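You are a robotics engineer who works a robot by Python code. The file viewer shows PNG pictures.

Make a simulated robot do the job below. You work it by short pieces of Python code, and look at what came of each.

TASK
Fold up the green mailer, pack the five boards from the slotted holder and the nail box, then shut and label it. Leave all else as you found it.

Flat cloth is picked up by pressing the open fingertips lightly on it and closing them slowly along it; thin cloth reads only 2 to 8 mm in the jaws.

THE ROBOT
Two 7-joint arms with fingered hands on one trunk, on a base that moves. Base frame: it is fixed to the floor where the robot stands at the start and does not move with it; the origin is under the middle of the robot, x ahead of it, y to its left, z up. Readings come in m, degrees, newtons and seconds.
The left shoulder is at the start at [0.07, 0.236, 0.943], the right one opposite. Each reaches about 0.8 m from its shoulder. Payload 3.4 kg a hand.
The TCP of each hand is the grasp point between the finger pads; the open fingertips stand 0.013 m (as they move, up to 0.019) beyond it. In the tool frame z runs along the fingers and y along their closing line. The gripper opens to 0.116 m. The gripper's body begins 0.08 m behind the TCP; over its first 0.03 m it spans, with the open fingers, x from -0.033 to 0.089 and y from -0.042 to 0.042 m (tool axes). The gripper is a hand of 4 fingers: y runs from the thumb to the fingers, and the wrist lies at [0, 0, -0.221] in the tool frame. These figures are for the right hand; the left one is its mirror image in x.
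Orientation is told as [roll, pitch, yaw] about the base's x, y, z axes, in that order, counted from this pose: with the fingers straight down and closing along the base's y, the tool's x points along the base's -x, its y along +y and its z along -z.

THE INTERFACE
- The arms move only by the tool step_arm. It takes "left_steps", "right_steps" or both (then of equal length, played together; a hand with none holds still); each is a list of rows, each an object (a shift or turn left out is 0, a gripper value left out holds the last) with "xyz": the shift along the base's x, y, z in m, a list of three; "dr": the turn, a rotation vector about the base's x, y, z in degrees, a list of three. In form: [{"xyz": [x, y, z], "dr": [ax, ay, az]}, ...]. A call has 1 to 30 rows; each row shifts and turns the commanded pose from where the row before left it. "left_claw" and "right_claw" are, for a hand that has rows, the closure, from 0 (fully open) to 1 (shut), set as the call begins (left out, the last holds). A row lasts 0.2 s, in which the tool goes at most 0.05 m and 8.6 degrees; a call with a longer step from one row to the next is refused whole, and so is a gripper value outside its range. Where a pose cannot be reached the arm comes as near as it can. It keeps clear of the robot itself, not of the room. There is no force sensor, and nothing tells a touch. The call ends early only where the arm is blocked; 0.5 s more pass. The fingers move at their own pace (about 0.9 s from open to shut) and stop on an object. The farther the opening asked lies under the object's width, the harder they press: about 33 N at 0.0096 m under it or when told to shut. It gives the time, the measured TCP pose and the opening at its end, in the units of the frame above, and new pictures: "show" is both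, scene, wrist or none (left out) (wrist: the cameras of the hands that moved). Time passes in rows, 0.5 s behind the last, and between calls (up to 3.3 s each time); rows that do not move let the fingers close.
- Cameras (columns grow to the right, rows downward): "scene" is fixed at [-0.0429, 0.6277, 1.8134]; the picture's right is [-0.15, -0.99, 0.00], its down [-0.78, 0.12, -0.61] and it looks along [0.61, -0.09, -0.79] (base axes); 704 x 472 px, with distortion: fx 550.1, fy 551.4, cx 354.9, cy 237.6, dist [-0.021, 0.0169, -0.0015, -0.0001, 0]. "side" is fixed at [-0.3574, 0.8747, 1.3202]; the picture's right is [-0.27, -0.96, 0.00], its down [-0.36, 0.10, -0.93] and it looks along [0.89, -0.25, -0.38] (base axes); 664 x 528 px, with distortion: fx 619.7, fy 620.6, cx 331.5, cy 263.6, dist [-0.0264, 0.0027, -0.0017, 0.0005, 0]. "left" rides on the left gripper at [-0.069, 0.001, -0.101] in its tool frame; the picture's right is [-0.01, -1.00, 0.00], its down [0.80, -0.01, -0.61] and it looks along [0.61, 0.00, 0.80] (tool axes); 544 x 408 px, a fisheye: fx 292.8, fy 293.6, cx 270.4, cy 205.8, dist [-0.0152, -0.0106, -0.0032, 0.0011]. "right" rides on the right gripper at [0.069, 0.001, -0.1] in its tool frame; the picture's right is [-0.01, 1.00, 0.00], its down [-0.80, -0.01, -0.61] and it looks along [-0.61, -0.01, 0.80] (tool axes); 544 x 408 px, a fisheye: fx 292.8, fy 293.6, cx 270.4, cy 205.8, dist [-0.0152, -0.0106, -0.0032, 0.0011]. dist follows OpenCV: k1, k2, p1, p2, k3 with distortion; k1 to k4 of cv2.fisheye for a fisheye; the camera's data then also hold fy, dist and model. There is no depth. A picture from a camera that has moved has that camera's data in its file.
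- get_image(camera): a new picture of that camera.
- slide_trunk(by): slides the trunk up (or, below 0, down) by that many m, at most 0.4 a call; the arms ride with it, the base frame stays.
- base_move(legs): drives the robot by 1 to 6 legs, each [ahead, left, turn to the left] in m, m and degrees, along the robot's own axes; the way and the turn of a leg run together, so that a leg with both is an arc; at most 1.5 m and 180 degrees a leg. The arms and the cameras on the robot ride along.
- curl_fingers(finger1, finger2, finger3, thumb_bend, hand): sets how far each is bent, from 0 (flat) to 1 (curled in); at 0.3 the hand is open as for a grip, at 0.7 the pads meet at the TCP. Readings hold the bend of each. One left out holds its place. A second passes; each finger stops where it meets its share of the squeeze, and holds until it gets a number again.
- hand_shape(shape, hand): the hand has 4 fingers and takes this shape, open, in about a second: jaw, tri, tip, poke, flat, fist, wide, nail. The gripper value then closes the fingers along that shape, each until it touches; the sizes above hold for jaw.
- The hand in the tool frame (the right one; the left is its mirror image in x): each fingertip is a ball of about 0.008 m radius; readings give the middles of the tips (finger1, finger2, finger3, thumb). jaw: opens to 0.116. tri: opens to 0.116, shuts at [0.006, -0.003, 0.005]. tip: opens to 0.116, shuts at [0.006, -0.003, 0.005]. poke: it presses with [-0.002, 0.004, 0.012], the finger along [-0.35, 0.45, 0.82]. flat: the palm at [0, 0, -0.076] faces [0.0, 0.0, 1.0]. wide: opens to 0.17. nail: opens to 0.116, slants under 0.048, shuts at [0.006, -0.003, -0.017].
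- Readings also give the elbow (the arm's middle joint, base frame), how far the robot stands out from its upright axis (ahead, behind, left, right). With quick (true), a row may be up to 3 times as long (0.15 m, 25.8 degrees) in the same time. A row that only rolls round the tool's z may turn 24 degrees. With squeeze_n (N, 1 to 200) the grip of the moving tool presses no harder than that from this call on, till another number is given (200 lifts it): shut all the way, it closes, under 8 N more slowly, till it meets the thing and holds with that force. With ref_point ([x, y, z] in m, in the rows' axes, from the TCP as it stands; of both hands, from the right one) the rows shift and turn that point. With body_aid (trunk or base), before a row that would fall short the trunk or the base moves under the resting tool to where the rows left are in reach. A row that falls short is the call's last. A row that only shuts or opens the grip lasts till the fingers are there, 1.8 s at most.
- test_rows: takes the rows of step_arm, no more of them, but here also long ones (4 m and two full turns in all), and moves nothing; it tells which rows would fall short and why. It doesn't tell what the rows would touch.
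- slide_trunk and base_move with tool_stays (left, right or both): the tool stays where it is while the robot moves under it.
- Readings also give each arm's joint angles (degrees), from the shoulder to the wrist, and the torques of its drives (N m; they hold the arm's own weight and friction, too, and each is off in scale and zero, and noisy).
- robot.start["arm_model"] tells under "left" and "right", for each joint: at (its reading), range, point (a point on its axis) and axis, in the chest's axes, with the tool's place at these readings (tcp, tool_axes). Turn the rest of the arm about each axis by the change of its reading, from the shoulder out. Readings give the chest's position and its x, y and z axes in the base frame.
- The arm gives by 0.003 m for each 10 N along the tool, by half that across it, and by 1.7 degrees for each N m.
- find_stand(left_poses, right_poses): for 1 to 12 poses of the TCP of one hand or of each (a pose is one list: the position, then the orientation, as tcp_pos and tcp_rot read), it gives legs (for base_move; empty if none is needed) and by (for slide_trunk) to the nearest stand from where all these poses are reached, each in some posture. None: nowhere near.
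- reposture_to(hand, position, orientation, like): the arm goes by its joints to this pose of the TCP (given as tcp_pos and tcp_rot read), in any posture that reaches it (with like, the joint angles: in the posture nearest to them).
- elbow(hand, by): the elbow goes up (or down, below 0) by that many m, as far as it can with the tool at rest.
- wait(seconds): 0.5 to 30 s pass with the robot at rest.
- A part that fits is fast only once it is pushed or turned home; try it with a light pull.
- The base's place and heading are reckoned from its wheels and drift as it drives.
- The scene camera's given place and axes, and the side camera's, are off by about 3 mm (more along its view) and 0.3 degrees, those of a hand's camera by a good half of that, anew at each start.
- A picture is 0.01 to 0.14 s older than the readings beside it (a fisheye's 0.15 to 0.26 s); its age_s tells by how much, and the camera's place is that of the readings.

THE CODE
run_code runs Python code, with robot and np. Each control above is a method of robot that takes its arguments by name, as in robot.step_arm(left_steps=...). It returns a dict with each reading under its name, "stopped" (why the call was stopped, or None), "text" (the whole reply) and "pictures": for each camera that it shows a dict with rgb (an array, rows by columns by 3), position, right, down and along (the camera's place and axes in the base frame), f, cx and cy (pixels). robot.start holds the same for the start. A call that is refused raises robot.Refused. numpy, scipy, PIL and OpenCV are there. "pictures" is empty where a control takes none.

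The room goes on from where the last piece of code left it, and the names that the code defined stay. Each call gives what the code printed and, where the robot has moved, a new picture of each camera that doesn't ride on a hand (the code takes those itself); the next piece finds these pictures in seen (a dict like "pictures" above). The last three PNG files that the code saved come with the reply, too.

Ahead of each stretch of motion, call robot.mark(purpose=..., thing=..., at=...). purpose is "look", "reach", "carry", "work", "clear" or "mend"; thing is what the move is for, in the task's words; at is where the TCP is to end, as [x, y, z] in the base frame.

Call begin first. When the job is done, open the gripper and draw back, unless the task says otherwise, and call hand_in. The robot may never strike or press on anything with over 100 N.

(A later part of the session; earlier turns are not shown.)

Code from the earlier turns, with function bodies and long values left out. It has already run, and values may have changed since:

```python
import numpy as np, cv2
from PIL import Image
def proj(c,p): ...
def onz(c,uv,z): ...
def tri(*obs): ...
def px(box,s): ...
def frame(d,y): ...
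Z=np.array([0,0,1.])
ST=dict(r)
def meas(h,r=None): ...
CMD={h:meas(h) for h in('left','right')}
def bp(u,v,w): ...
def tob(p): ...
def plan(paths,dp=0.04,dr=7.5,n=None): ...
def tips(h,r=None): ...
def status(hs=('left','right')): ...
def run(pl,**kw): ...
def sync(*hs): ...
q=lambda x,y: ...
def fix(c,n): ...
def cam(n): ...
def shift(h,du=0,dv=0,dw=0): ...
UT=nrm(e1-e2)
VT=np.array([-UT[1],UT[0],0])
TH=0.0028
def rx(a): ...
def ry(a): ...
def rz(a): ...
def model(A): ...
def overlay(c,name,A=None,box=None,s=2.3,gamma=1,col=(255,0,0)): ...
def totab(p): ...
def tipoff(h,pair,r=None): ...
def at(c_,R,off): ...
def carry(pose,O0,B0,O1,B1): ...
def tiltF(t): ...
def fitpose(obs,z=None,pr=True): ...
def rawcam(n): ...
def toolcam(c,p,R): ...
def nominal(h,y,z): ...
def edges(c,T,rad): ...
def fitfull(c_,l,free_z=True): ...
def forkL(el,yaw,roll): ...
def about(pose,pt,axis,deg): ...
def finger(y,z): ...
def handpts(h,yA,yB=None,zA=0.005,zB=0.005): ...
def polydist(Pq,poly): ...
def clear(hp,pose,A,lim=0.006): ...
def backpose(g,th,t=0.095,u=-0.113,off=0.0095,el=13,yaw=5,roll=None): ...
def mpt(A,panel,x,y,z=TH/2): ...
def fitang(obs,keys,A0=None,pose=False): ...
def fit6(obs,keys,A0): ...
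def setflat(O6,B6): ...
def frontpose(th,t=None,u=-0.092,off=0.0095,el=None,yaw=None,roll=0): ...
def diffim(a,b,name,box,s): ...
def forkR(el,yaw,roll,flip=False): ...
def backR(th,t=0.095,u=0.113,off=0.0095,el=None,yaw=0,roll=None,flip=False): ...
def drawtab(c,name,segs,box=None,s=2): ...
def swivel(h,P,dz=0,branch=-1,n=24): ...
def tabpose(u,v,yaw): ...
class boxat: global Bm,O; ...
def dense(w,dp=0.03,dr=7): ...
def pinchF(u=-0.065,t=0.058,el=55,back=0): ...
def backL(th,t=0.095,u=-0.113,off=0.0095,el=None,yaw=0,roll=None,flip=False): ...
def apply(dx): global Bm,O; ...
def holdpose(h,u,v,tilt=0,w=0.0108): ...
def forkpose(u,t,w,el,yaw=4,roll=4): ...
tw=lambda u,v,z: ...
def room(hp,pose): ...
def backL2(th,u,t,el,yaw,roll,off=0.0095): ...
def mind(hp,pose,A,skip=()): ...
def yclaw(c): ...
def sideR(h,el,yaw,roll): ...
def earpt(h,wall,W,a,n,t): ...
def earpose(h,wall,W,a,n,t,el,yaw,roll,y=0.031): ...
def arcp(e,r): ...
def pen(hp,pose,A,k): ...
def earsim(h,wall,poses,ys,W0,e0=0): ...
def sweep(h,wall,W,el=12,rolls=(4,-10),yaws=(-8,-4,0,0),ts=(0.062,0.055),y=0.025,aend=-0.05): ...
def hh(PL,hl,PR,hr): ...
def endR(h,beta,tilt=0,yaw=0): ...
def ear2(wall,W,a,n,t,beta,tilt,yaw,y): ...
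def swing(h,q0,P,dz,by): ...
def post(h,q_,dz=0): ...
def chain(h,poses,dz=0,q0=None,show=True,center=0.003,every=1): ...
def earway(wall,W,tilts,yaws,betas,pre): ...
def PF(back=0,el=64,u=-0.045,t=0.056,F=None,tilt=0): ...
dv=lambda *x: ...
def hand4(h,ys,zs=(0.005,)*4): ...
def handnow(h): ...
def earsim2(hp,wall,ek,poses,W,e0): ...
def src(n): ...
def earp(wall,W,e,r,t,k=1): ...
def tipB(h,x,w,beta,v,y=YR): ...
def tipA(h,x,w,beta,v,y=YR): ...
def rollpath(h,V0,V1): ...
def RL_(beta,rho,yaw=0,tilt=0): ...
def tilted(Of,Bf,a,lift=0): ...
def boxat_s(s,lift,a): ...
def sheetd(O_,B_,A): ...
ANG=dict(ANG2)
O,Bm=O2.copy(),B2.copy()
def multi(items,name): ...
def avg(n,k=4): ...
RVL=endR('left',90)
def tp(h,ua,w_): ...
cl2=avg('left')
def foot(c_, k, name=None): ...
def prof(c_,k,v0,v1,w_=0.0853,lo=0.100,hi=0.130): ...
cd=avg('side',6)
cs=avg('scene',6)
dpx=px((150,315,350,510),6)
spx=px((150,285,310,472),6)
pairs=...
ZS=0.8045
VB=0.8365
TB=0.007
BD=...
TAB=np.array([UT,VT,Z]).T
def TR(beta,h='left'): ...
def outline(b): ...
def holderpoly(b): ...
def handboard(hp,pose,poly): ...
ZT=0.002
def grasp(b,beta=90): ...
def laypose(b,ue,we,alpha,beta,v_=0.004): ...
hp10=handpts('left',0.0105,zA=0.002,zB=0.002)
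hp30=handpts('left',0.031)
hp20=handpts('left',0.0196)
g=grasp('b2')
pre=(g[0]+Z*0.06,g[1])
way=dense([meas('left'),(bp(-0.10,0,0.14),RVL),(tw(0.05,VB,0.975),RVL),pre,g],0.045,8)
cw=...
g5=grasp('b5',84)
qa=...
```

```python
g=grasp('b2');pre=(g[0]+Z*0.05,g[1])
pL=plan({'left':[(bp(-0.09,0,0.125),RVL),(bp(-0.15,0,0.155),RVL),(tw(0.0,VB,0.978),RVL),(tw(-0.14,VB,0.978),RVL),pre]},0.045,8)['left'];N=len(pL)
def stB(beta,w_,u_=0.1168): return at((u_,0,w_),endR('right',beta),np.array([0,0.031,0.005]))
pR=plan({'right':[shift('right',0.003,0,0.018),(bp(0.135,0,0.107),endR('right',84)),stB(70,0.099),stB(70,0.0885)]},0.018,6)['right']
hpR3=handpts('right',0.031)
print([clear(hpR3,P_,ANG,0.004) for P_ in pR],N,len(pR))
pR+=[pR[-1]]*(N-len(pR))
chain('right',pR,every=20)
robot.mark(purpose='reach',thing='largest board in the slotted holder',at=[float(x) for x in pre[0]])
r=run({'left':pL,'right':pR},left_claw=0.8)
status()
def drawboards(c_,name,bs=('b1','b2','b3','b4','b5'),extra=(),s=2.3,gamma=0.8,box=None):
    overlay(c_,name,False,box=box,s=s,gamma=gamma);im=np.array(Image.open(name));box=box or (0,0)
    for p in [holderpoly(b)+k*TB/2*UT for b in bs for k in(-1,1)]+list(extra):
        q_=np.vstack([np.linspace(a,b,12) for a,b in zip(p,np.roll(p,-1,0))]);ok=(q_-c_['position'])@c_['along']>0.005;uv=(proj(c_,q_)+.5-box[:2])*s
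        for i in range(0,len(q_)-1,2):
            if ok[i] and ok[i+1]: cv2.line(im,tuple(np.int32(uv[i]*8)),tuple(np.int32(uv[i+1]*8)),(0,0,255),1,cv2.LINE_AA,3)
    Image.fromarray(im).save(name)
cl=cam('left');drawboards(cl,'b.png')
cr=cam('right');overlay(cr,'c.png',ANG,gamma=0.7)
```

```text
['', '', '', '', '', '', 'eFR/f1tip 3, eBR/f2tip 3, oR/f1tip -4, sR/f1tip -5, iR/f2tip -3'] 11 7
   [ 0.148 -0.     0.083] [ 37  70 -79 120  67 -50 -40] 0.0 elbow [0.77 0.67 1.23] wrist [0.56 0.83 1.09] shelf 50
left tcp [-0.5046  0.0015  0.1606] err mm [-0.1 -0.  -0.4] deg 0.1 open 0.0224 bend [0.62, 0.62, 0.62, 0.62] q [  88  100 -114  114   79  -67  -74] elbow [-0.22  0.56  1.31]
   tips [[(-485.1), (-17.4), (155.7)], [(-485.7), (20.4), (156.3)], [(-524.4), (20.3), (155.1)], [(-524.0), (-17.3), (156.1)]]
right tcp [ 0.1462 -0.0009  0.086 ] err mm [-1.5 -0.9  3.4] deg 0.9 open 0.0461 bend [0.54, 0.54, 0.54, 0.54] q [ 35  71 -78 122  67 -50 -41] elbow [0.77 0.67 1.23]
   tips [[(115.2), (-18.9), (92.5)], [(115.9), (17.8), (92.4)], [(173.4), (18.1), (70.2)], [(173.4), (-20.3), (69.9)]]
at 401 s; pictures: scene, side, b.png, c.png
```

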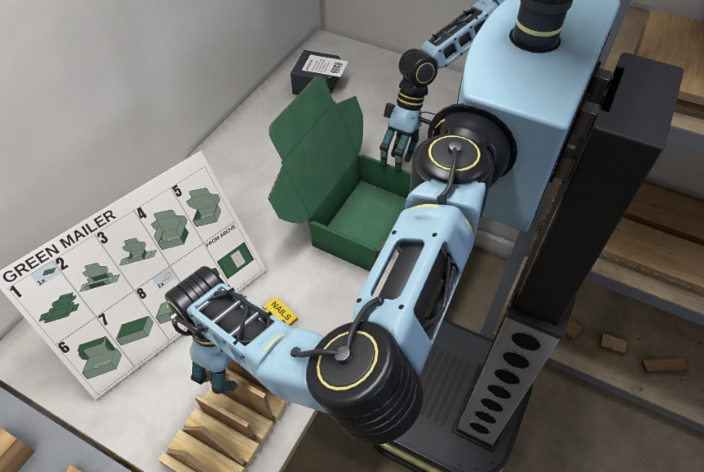

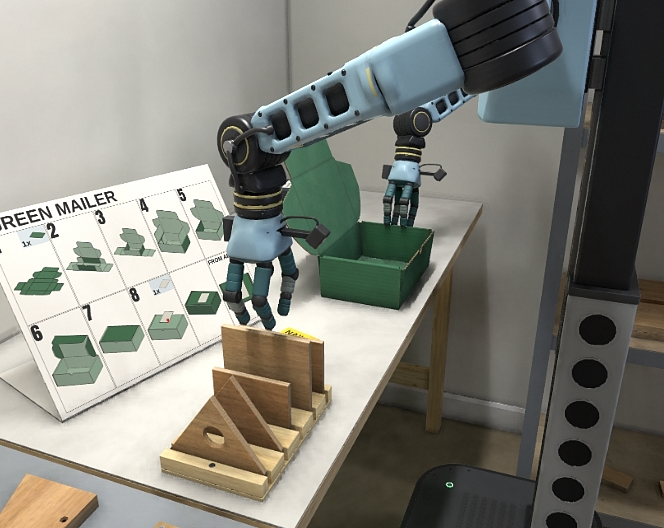

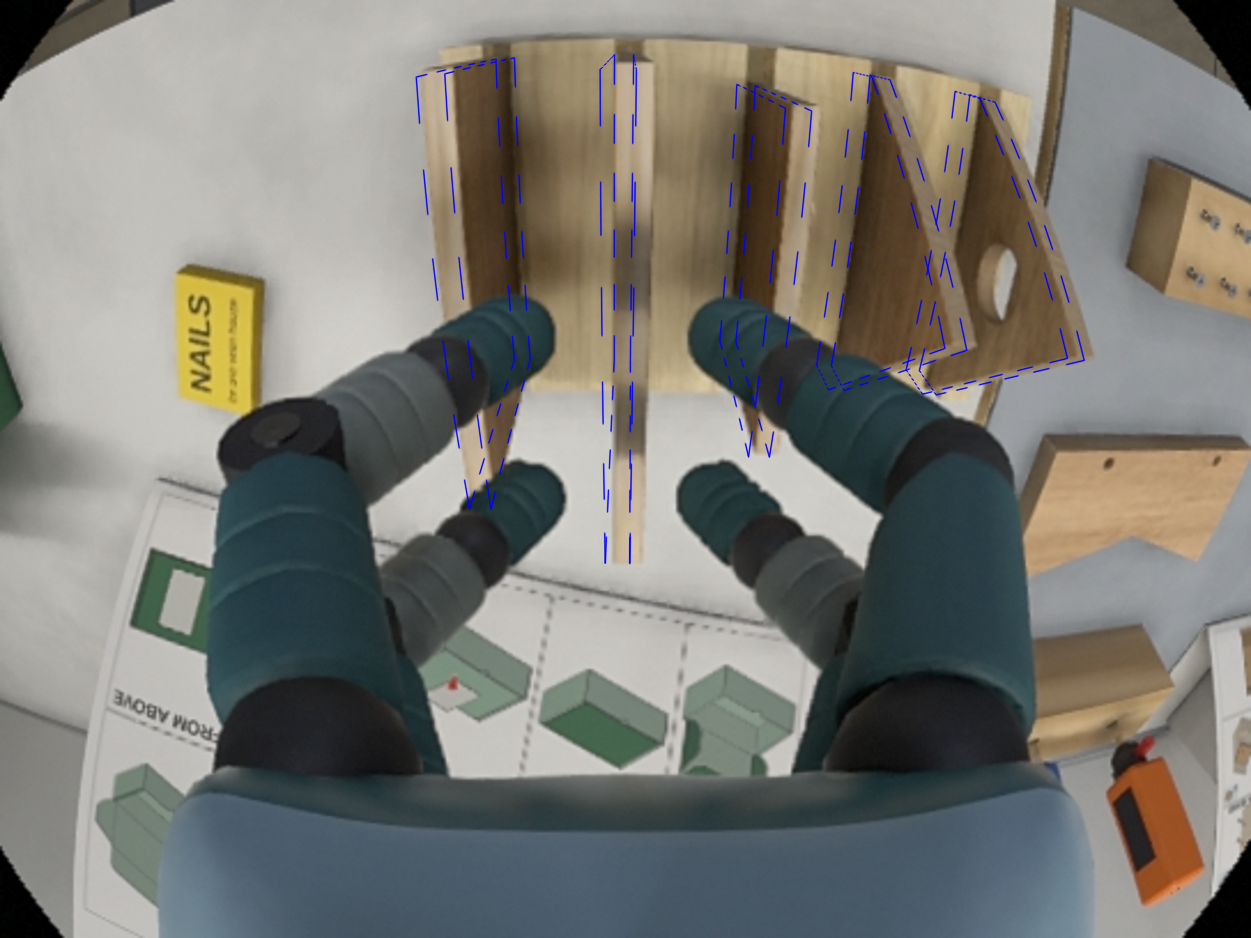

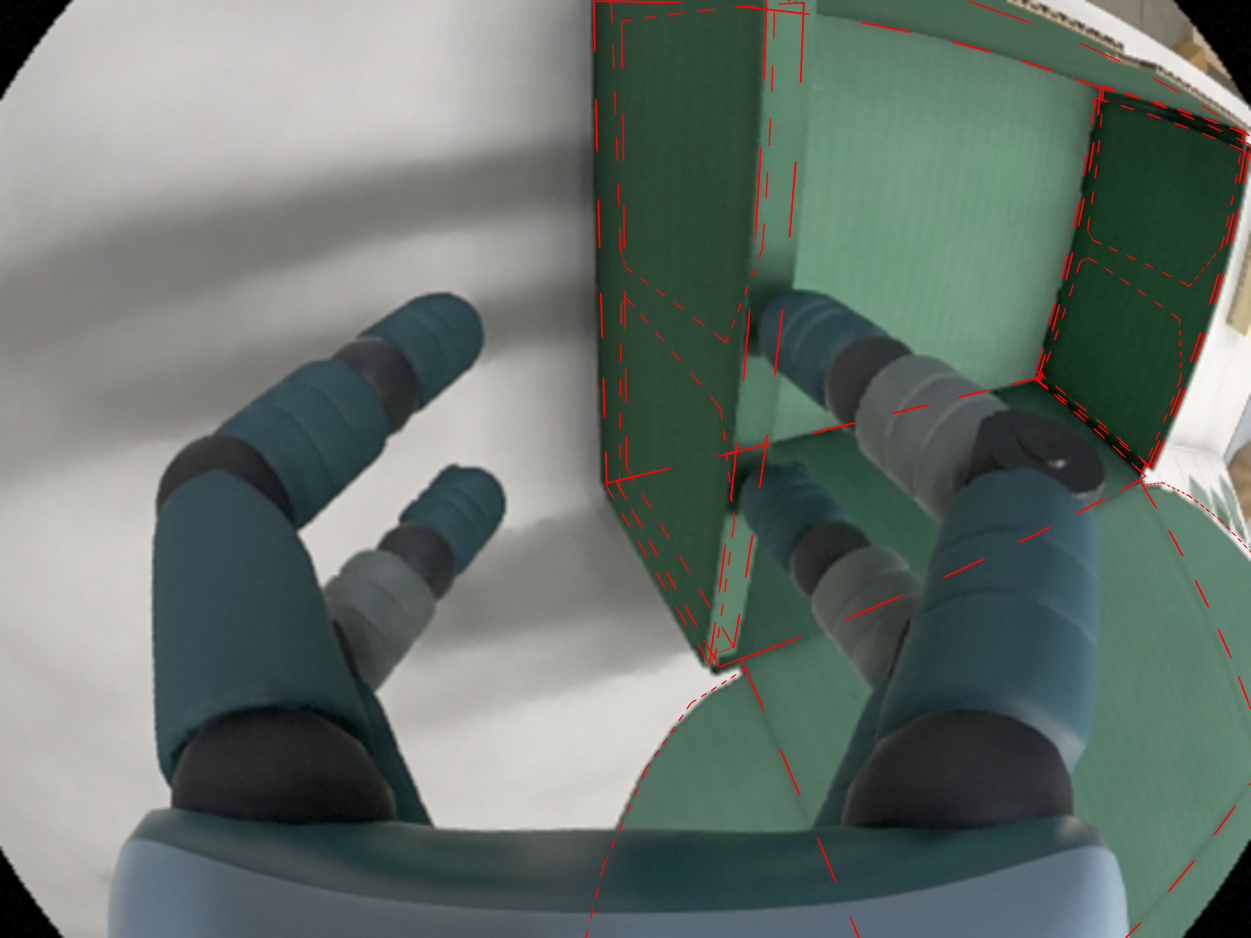

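```python
BD={k:(v_[0]-0.0022,)+v_[1:] for k,v_ in BD.items()}
g=grasp('b2')
robot.mark(purpose='reach',thing='largest board in the slotted holder',at=[float(x) for x in g[0]])
r=run(plan({'left':[g]},0.026))
r=run({'left':[g]},left_claw=1.0,squeeze_n=16)
status(['left']);print(np.array(ST['left_fingertips']))
cl=cam('left');drawboards(cl,'b.png')
```

```text
left tcp [-0.5071  0.0023  0.1104] err mm [-0.4  0.8 -0.6] deg 0.1 open 0.0014 bend [0.68, 0.68, 0.71, 0.7] q [  83   94 -119  108   78  -56  -72] elbow [-0.22  0.59  1.31]
   tips [[(-496.3), (-16.7), (106.1)], [(-496.4), (21.6), (106.6)], [(-513.7), (21.3), (105.8)], [(-514.4), (-15.9), (107.0)]]
[[-0.019   0.0108  0.0044]
 [ 0.0193  0.0107  0.0038]
 [ 0.019  -0.0066  0.0046]
 [-0.0182 -0.0073  0.0034]]
at 403 s; pictures: scene, side, b.png
```

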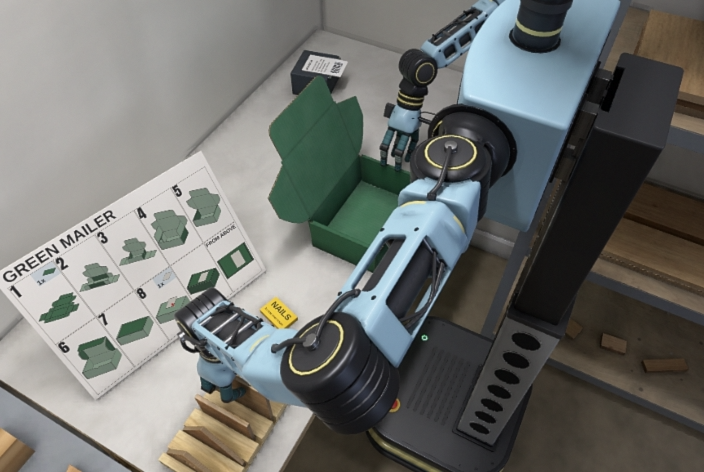

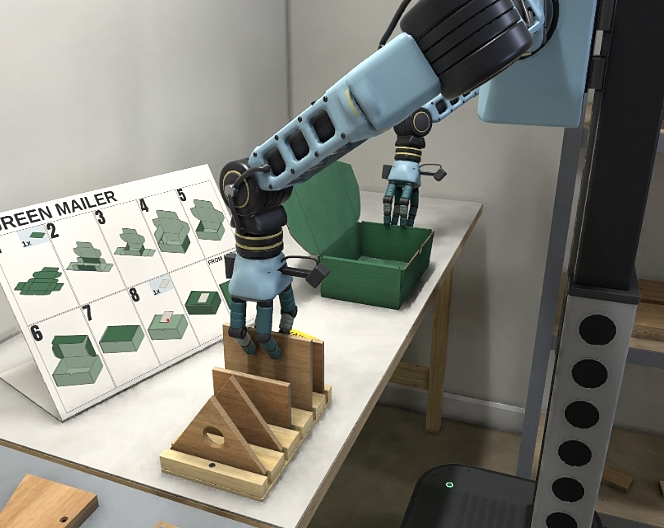

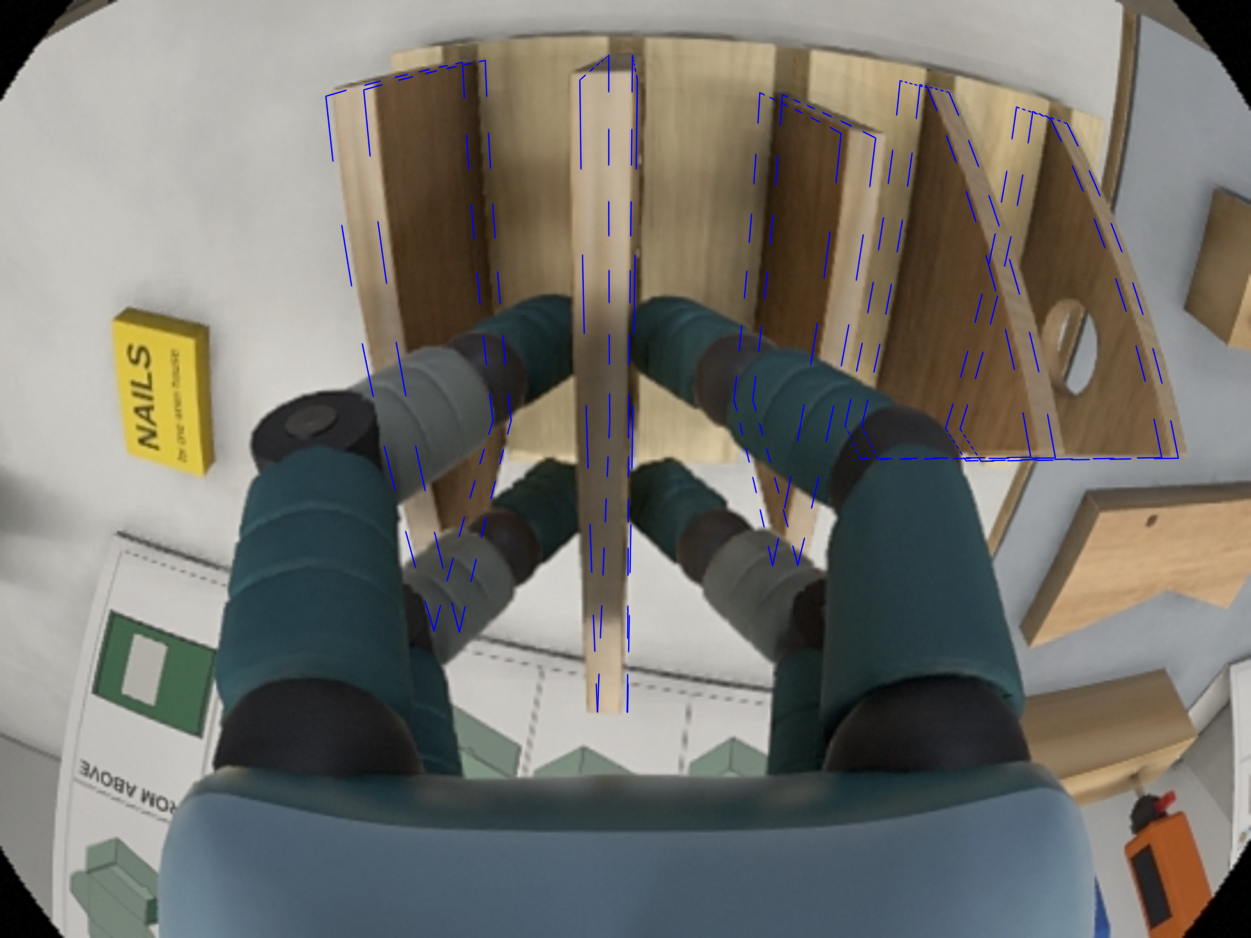

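```python
TB=0.0075
def heldpoly(b,pose,g): return (holderpoly(b)-g[0])@g[1]@pose[1].T+pose[0]
def laypose(b,ue,we,alpha,beta,v_=0.004,L_=None):
    a=np.radians(alpha);L_=L_ or LP;p_=np.array([ue,we])+L_*np.array([-np.cos(a),np.sin(a)])+TB/2*np.array([np.sin(a),np.cos(a)])
    return at((p_[0],v_,p_[1]),endR('left',beta),np.array([0,0,0.004]))
def carryway(b,g,ue,we,ztop,b0=90):
    up=ztop+0.012-ZS;zc=0.886+0.02+LP*np.sin(np.radians(58))
    u0=totab(g[0])[0]
    return [(g[0]+Z*0.03,g[1]),(g[0]+Z*(up*0.8),g[1]),(g[0]+Z*(up+0.004)+UT*0.015,TR(b0-4)),(tw(u0+0.13,VB+0.001,max(g[0][2]+up,zc+0.01)),TR(70)),(tw(0.17,0.839,zc+0.004),TR(60)),(tw(0.285,0.839,zc-0.008),TR(57)),laypose(b,ue-0.012,we+0.055,56,56),laypose(b,ue-0.002,we+0.016,56,56)]
def checkcarry(b,g,ps,others):
    m={}
    for P_ in ps:
        pp=heldpoly(b,P_,g);e=np.vstack([np.linspace(a,c_,14) for a,c_ in zip(pp,np.roll(pp,-1,0))])
        for o in others: m[o]=min(m.get(o,9),polydist(e,holderpoly(o)).min()-TB)
        for k,poly in model(ANG).items():
            if k in('sL','iR','F','B','dL','lid','base'): m[k]=min(m.get(k,9),polydist((e-O)@Bm,poly).min()-TB/2-TH/2)
        hr=handnow('right');mr=meas('right');m['rhand']=min(m.get('rhand',9),(polydist(hr[1]@mr[1].T+mr[0],pp)-hr[2]).min()-TB/2)
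    print({k:round(v_*1000) for k,v_ in m.items()})
sync('left');G=meas('left');LP=float(tips('left')[:,2].mean()-ZS);print(LP)
ps=plan({'left':carryway('b2',G,0.090,0.0028,0.9055)},0.042,8)['left'];print(len(ps))
checkcarry('b2',G,dense([G]+ps,0.008,3),['b1','b3'])
robot.mark(purpose='carry',thing='largest board, into the green mailer',at=[float(x) for x in ps[-1][0]])
r=run({'left':ps})
status();print(np.array(ST['left_fingertips']))
def both(b,G,bs=()):
    pp=heldpoly(b,meas('left'),G);n_=meas('left')[1][:,1]*TB/2
    drawboards(cam('right'),'c.png',bs=bs,extra=[pp+n_,pp-n_],gamma=0.7);drawboards(cam('left'),'b.png',bs=bs,extra=[pp+n_,pp-n_],gamma=0.7)
both('b2',G)
```

```text
0.10235284849053683
17
{'b1': 9, 'b3': 38, 'base': 14, 'F': 13, 'B': 6, 'lid': 10, 'dL': 16, 'sL': 15, 'iR': 16, 'rhand': 35}
left tcp [0.0322 0.0038 0.111 ] err mm [ 0.6 -0.2  1.9] deg 0.2 open 0.0002 bend [0.68, 0.68, 0.71, 0.7] q [  70   24 -112  109   57  -35    6] elbow [-0.04  0.83  1.22]
   tips [[(43.7), (-15.2), (113.4)], [(43.2), (23.1), (113.8)], [(29.3), (22.8), (103.5)], [(29.3), (-14.7), (103.0)]]
right tcp [0.1471 0.     0.0862] err mm [-0.6  0.   3.6] deg 1.1 open 0.0461 bend [0.54, 0.54, 0.54, 0.54] q [ 35  71 -78 122  67 -50 -40] elbow [0.78 0.67 1.23]
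   tips [[(116.1), (-17.8), (92.8)], [(115.5), (18.8), (93.0)], [(174.3), (19.0), (70.3)], [(174.1), (-19.4), (70.0)]]
[[-0.019   0.0108  0.0044]
 [ 0.0193  0.0107  0.0038]
 [ 0.019  -0.0066  0.0046]
 [-0.0185 -0.0069  0.005 ]]
at 408 s; pictures: scene, side, c.png, b.png
```

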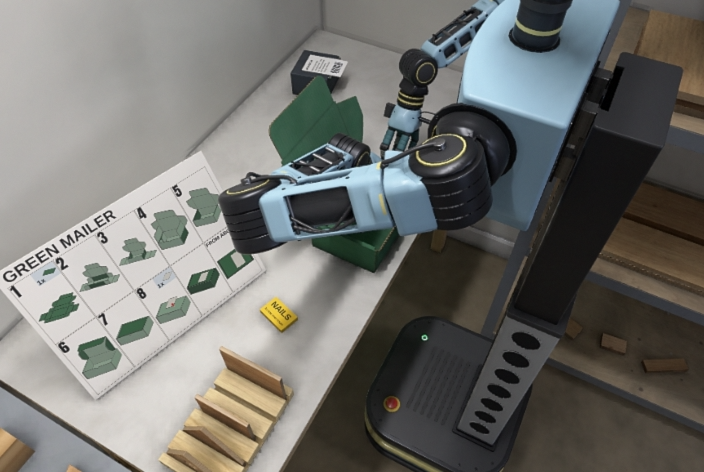

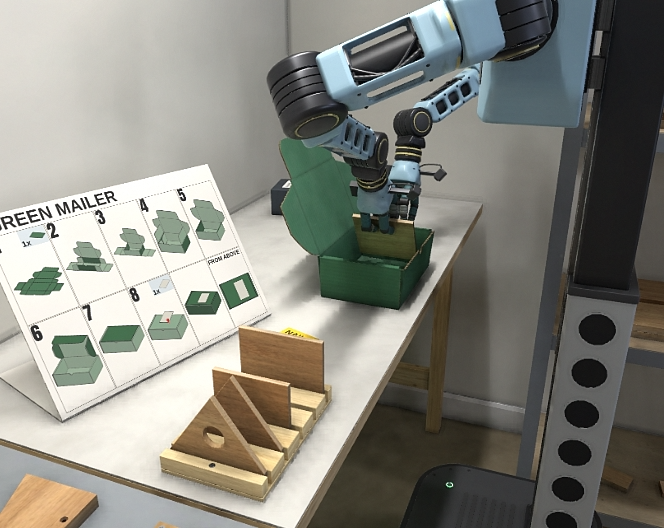

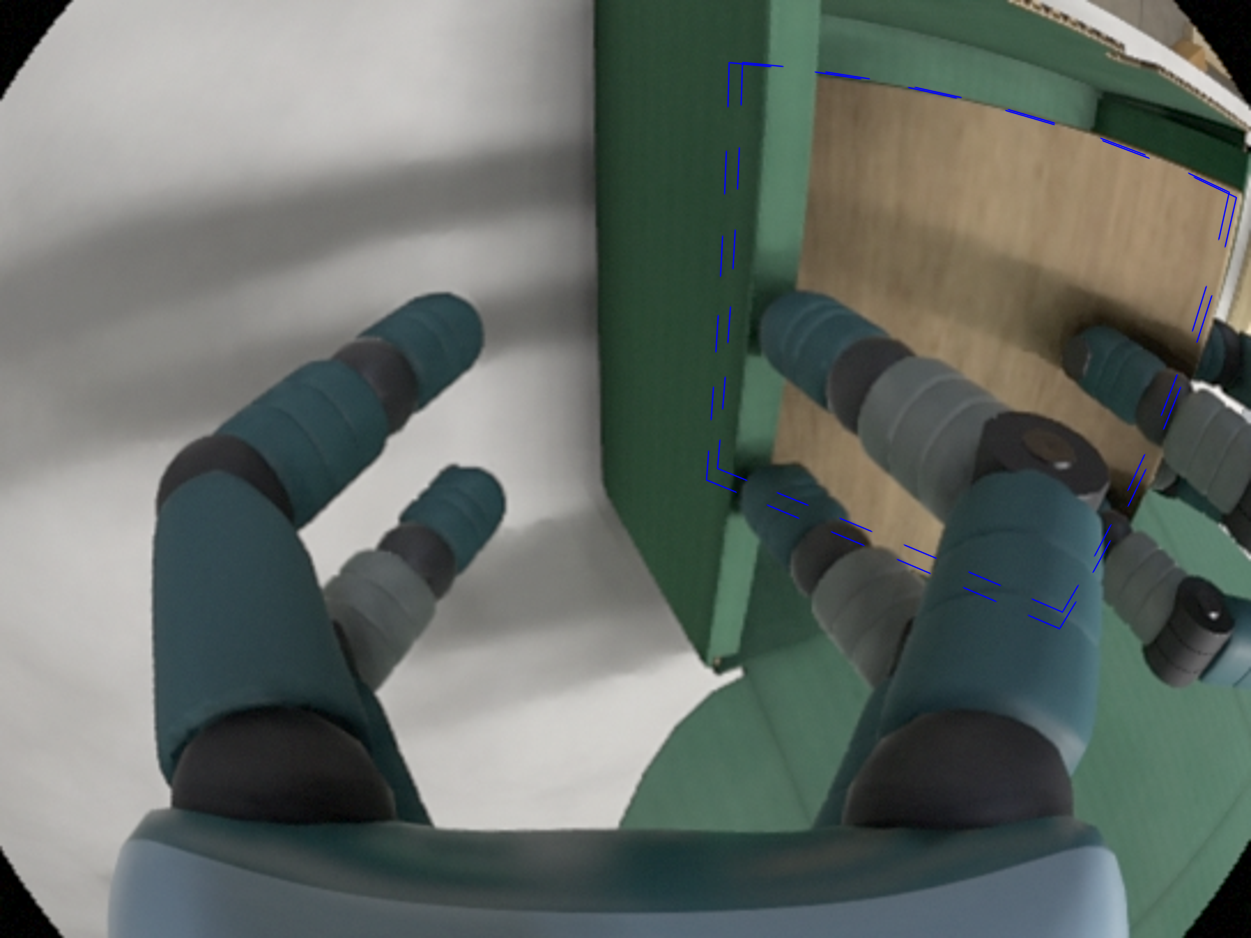

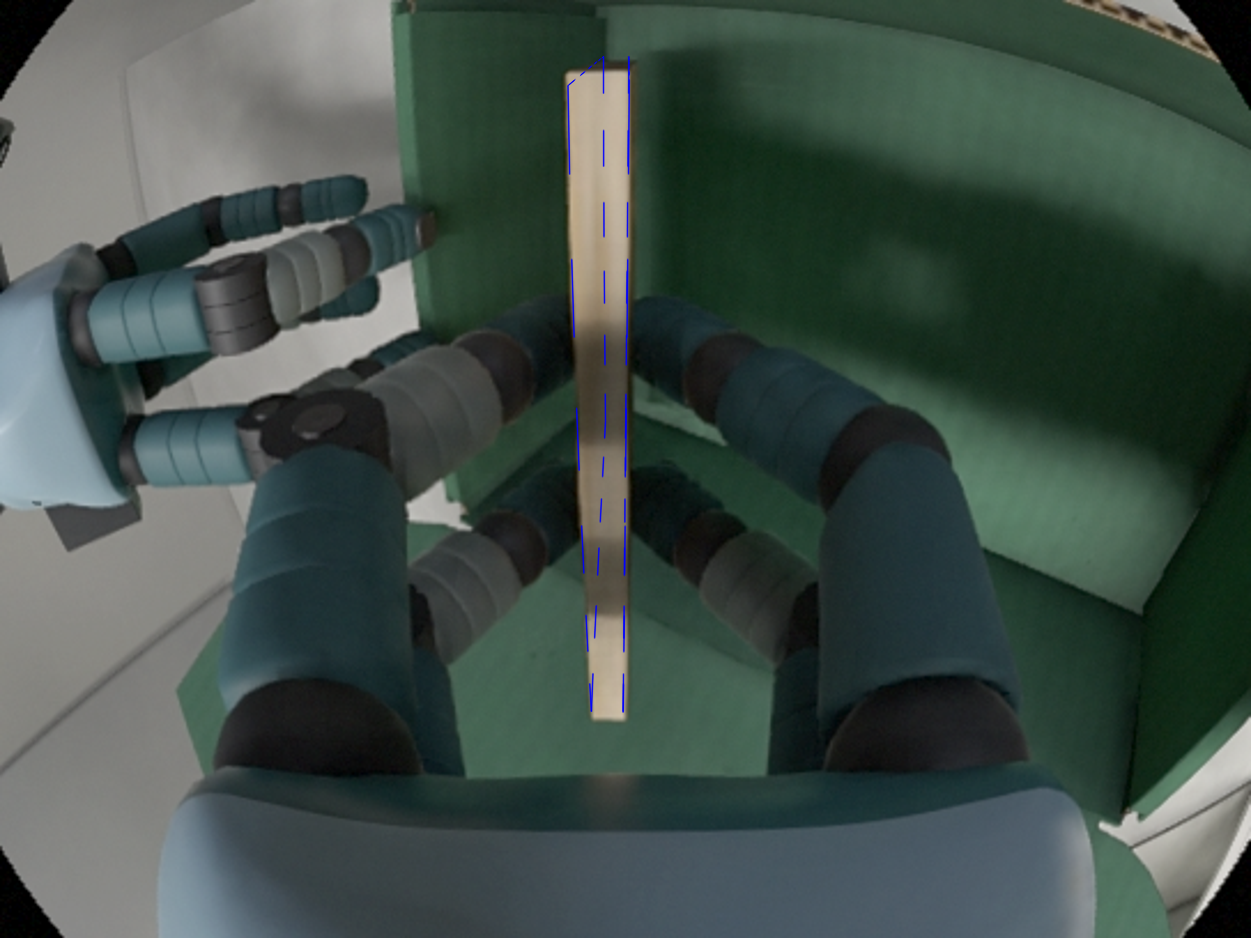

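```python
YO=0.0254
def Apose(ua,wa,beta,v_=0.004): return at((ua,v_,wa),endR('left',beta),np.array([0,-YO,0.005]))
def leanway(b,ue,we,a1=20): return [laypose(b,ue,we+0.003,56,56)]+[laypose(b,ue,we,a,be) for a,be in((51,56),(44,55.5),(36,55),(28,55),(a1,55))]
def slipway(b,ue,we,depth):
    uend=ue-(LP+depth)*np.cos(np.radians(8));wa=we+0.0098
    p0=tob(CMD['left'][0]+CMD['left'][1]@np.array([0,-YO,0.005]))
    return [Apose(p0[0]+0.001,(p0[2]+wa)/2,55.5),Apose(p0[0],wa+0.001,56),Apose(uend+0.002,wa,61),Apose(uend-0.007,wa,65),Apose(uend-0.015,wa+0.003,69)]
sync('left')
ps=leanway('b2',0.090,0.0028)
robot.mark(purpose='carry',thing='largest board, laid flat in the green mailer',at=[float(x) for x in ps[-1][0]])
r=run({'left':ps})
status(['left']);print(np.array(ST['left_fingertips']))
hpO=handpts('left',YO)
ps=slipway('b2',0.090,0.0028,0.0215)
for P_ in ps: print(tob(P_[0]).round(4),clear(hpO,P_,ANG,0.012))
overlay(cam('right'),'c.png',False,gamma=0.7);overlay(cam('left'),'b.png',False,gamma=0.6)
```

```text
left tcp [-0.0082  0.0017  0.0475] err mm [-1.  -2.3  2.9] deg 2.1 open 0.0017 bend [0.7, 0.71, 0.68, 0.7] q [  63   29 -118  102   55  -22   -2] elbow [-0.05  0.81  1.19]
   tips [[(0.9), (-17.1), (50.9)], [(-0.8), (20.6), (50.5)], [(-13.5), (20.4), (37.4)], [(-12.2), (-16.1), (37.3)]]
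[[-0.0188  0.0093  0.0028]
 [ 0.0189  0.0078  0.0021]
 [ 0.0188 -0.0102  0.0049]
 [-0.0178 -0.0094  0.0057]]
[-0.006   0.004   0.0378] base/f3tip 8
[-0.0069  0.004   0.0319] base/f3tip 3, table/f3tip 7
[-0.0109  0.004   0.0293] base/f3tip 2, table/f3tip 6
[-0.0187  0.004   0.0279] base/f3tip 2, table/f3tip 6
[-0.0257  0.004   0.0294] base/f3tip 5, table/f3tip 9
at 410 s; pictures: scene, side, c.png, b.png
```

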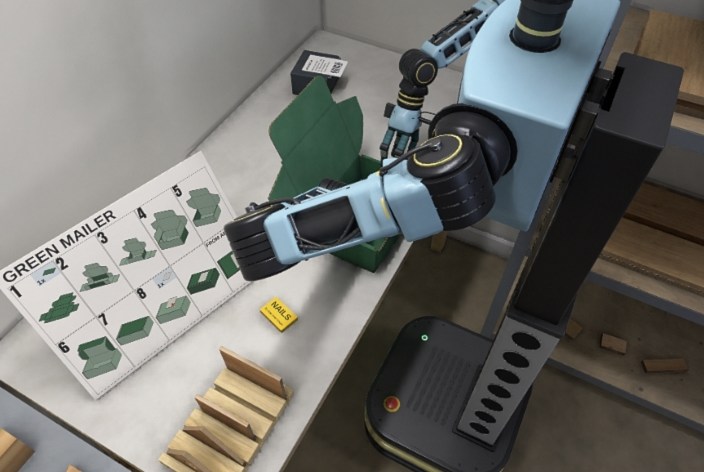

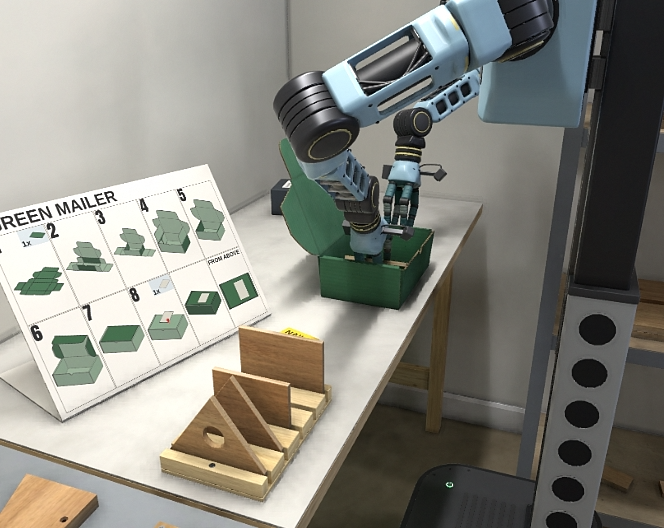

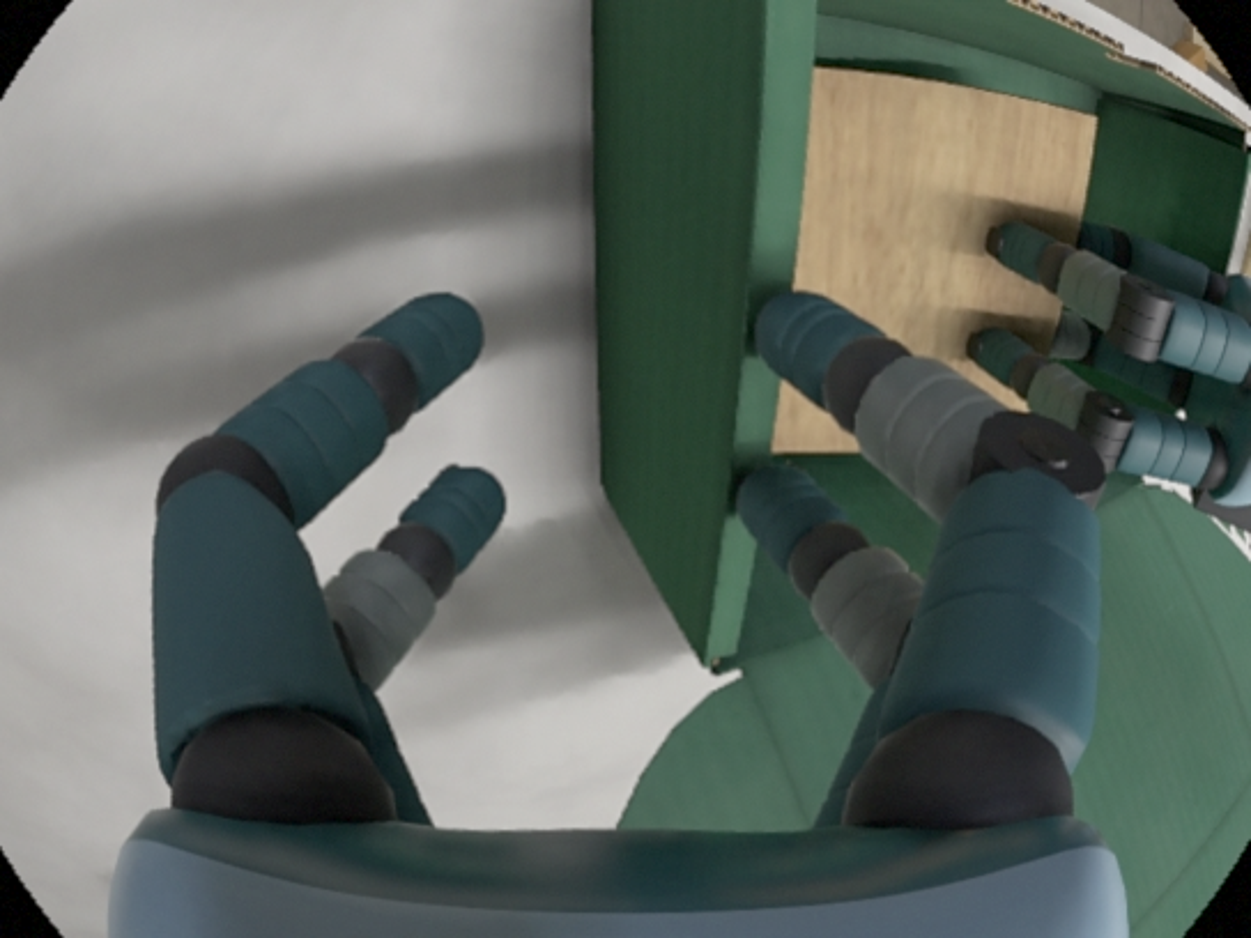

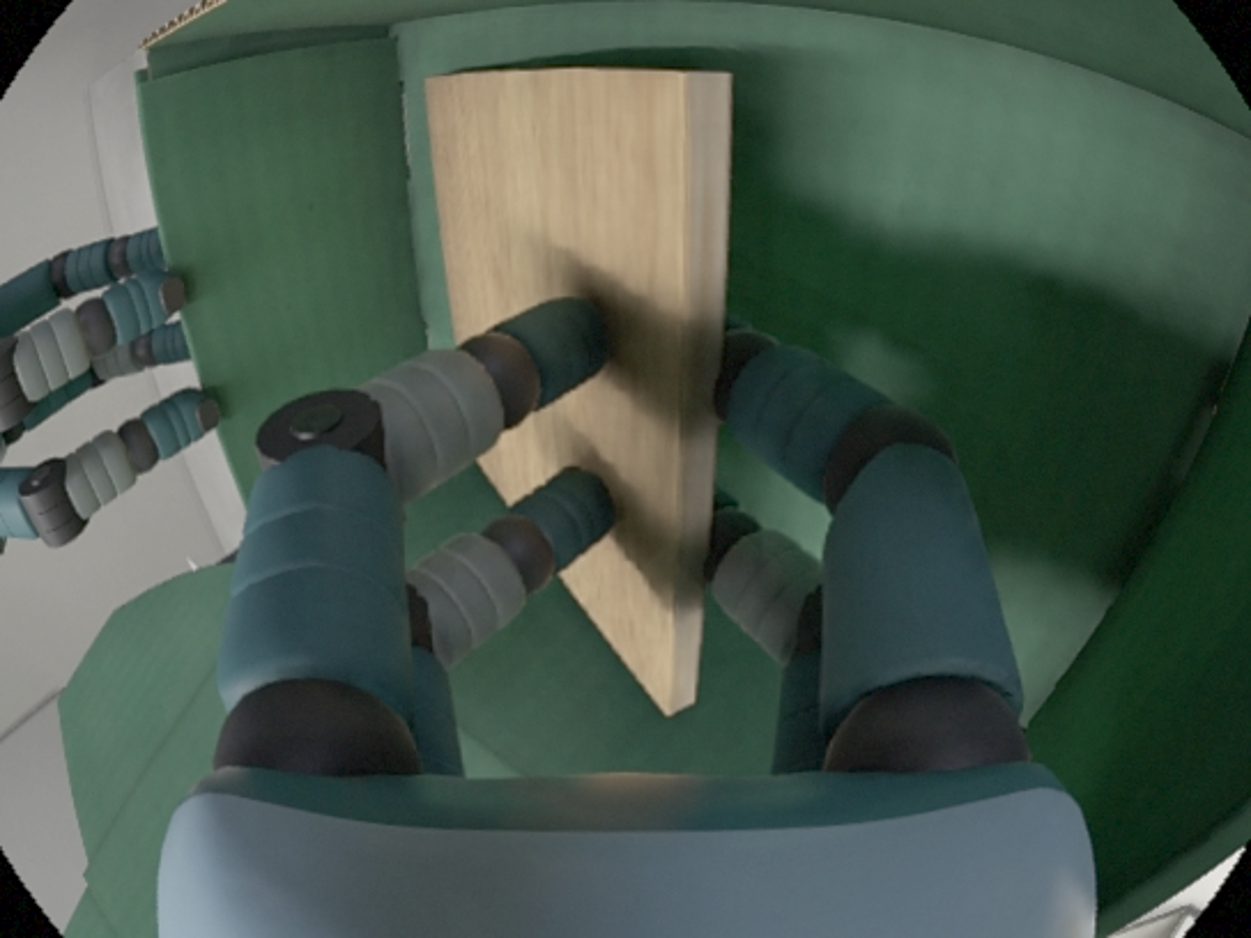

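```python
robot.mark(purpose='clear',thing='largest board in the green mailer',at=[float(x) for x in ps[-1][0]])
r=run({'left':ps},left_claw=0.7)
status(['left'])
cl=cam('left');overlay(cam('right'),'c.png',False,gamma=0.7);overlay(cl,'b.png',False,gamma=0.6)
```

```text
left tcp [-0.0261  0.0021  0.0293] err mm [-0.4 -1.9 -0.1] deg 0.4 open 0.027 bend [0.68, 0.67, 0.68, 0.61] q [  66   23 -119  101   54  -39    4] elbow [-0.03  0.82  1.2 ]
   tips [[(-13.6), (-17.1), (32.6)], [(-12.7), (20.4), (33.8)], [(-38.5), (21.3), (23.4)], [(-41.6), (-15.9), (19.5)]]
at 411 s; pictures: scene, side, c.png, b.png
```

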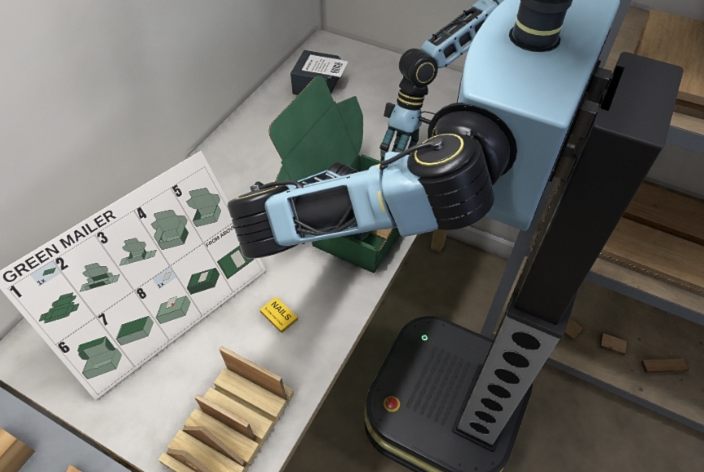

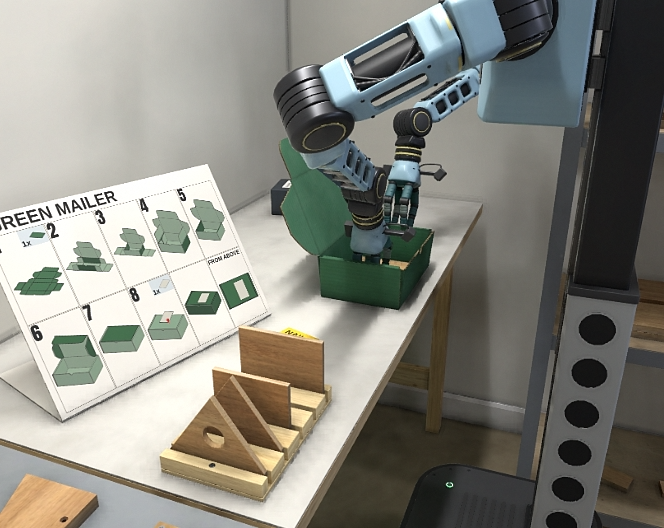

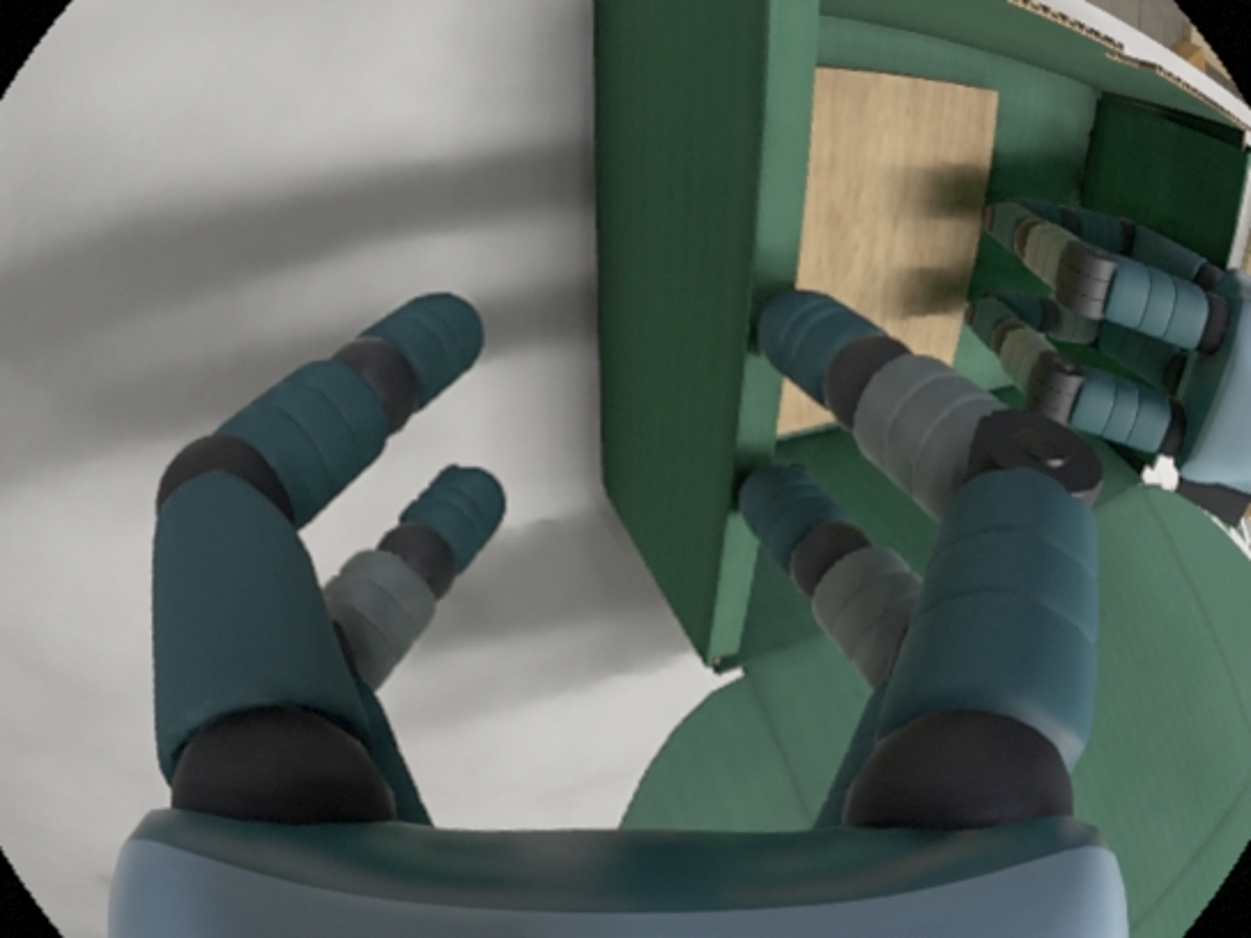

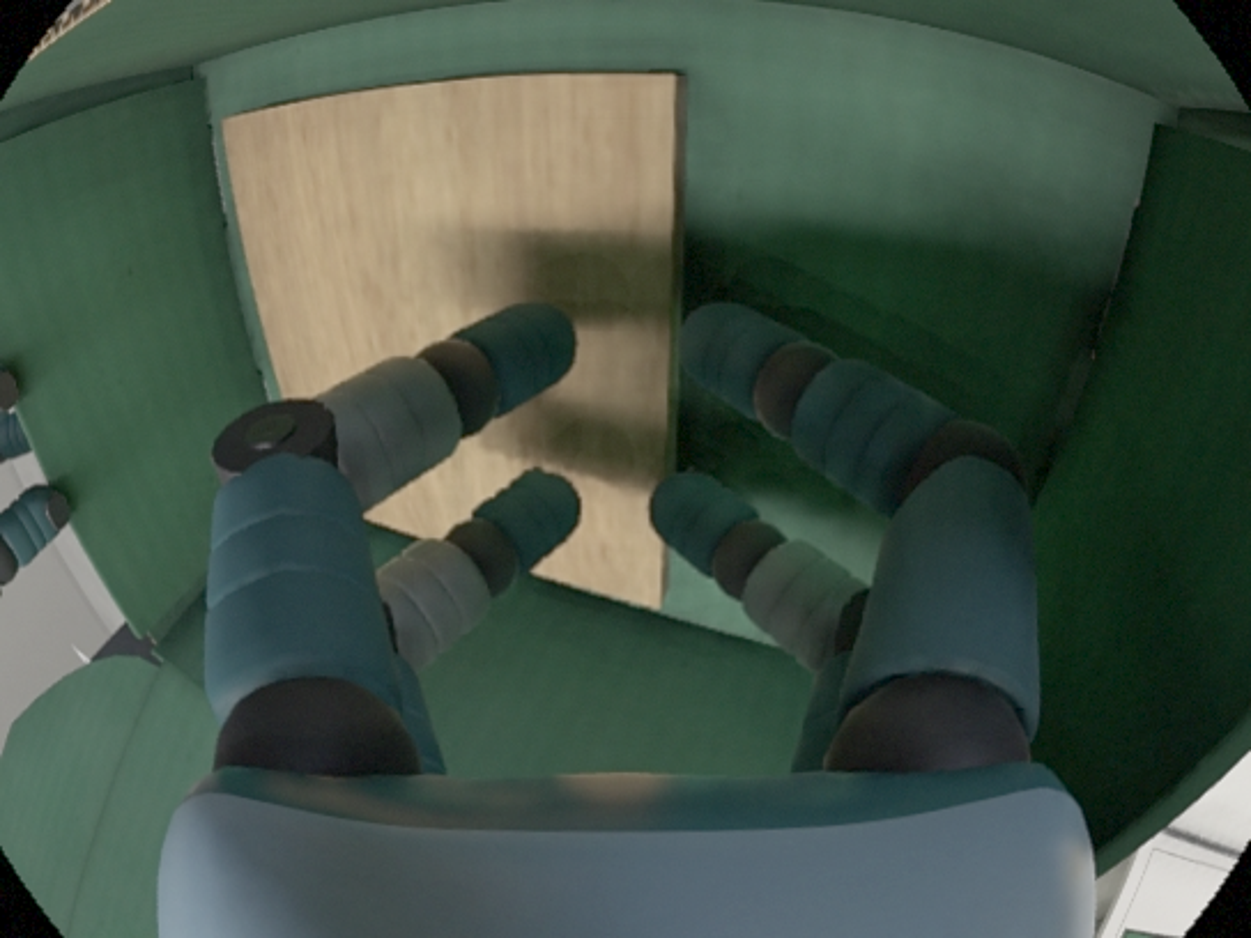

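```python
print(np.array(ST['left_fingertips']))
g_=robot.get_image(camera='left');print([k for k in g_.keys()]);print(g_['text'][:700])
for nm,uv in(('front-right',(223,119)),('front-left',(675,74)),('back-left',(660,610)),('back-right?',(362,515))): print(nm,tob(onz(cl,q(*uv),0.8005+0.0103)).round(4))
print('floor corner FR',tob(onz(cl,q(205,78),0.8033)).round(4),'FL',tob(onz(cl,q(1155,125),0.8033)).round(4))
```

```text
[[-0.0192  0.0129  0.0014]
 [ 0.0183  0.0141  0.0007]
 [ 0.0192 -0.0137  0.0011]
 [-0.018  -0.0179  0.0035]]
['stopped', 'text', 'taken', 'pictures']
taken
front-right [ 0.0922 -0.0623  0.0103]
front-left [-0.0308 -0.0646  0.0103]
back-left [-0.0326  0.0666  0.0103]
back-right? [0.0701 0.0669 0.0103]
floor corner FR [ 0.1092 -0.0757  0.0028] FL [-0.1157 -0.0736  0.0028]
at 411 s; pictures: none, as the robot has not moved
```

```python
BD['b1']=(BD['b1'][0]-0.0007,0.101,0.065,0.022)
def backway(b,be=90,h_=0.04):
    g=grasp(b,be);p0=tob(CMD['left'][0]);zt=max(0.945,g[0][2]+h_+0.012)
    return [(bp(p0[0]+0.003,0.003,0.075),endR('left',74)),(bp(p0[0]-0.02,0.002,0.125),endR('left',79)),(bp(-0.14,0.0015,0.145),endR('left',83)),(tw(BD[b][0]+0.05,VB,zt),TR(be)),(tw(BD[b][0]+0.006,VB,zt-0.006),TR(be)),(g[0]+Z*h_,g[1])],g
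w_,g=backway('b1')
ps=plan({'left':w_},0.045,8)['left']
print([clear(hp20,P_,ANG,0.008) for P_ in dense([CMD['left']]+ps[:6],0.012)])
robot.mark(purpose='reach',thing='second board in the slotted holder',at=[float(x) for x in ps[-1][0]])
r=run({'left':ps},left_claw=0.8,squeeze_n=200)
status(['left'])
cl=cam('left');drawboards(cl,'b.png',bs=('b1','b3','b4','b5'))
```

```text
['', '', '', '', '', '', '', '', '', '', '', '', '', '', '', '', '', '', '', '', '', '']
left tcp [-0.4669 -0.0002  0.1207] err mm [-3.5 -1.7 -4.3] deg 0.5 open 0.0238 bend [0.63, 0.62, 0.62, 0.62] q [  88   95 -123  116   74  -59  -64] elbow [-0.22  0.59  1.31]
   tips [[(-448.6), (-19.6), (117.1)], [(-447.2), (18.1), (117.0)], [(-486.5), (18.9), (116.1)], [(-486.8), (-17.9), (116.7)]]
at 415 s; pictures: scene, side, b.png
```

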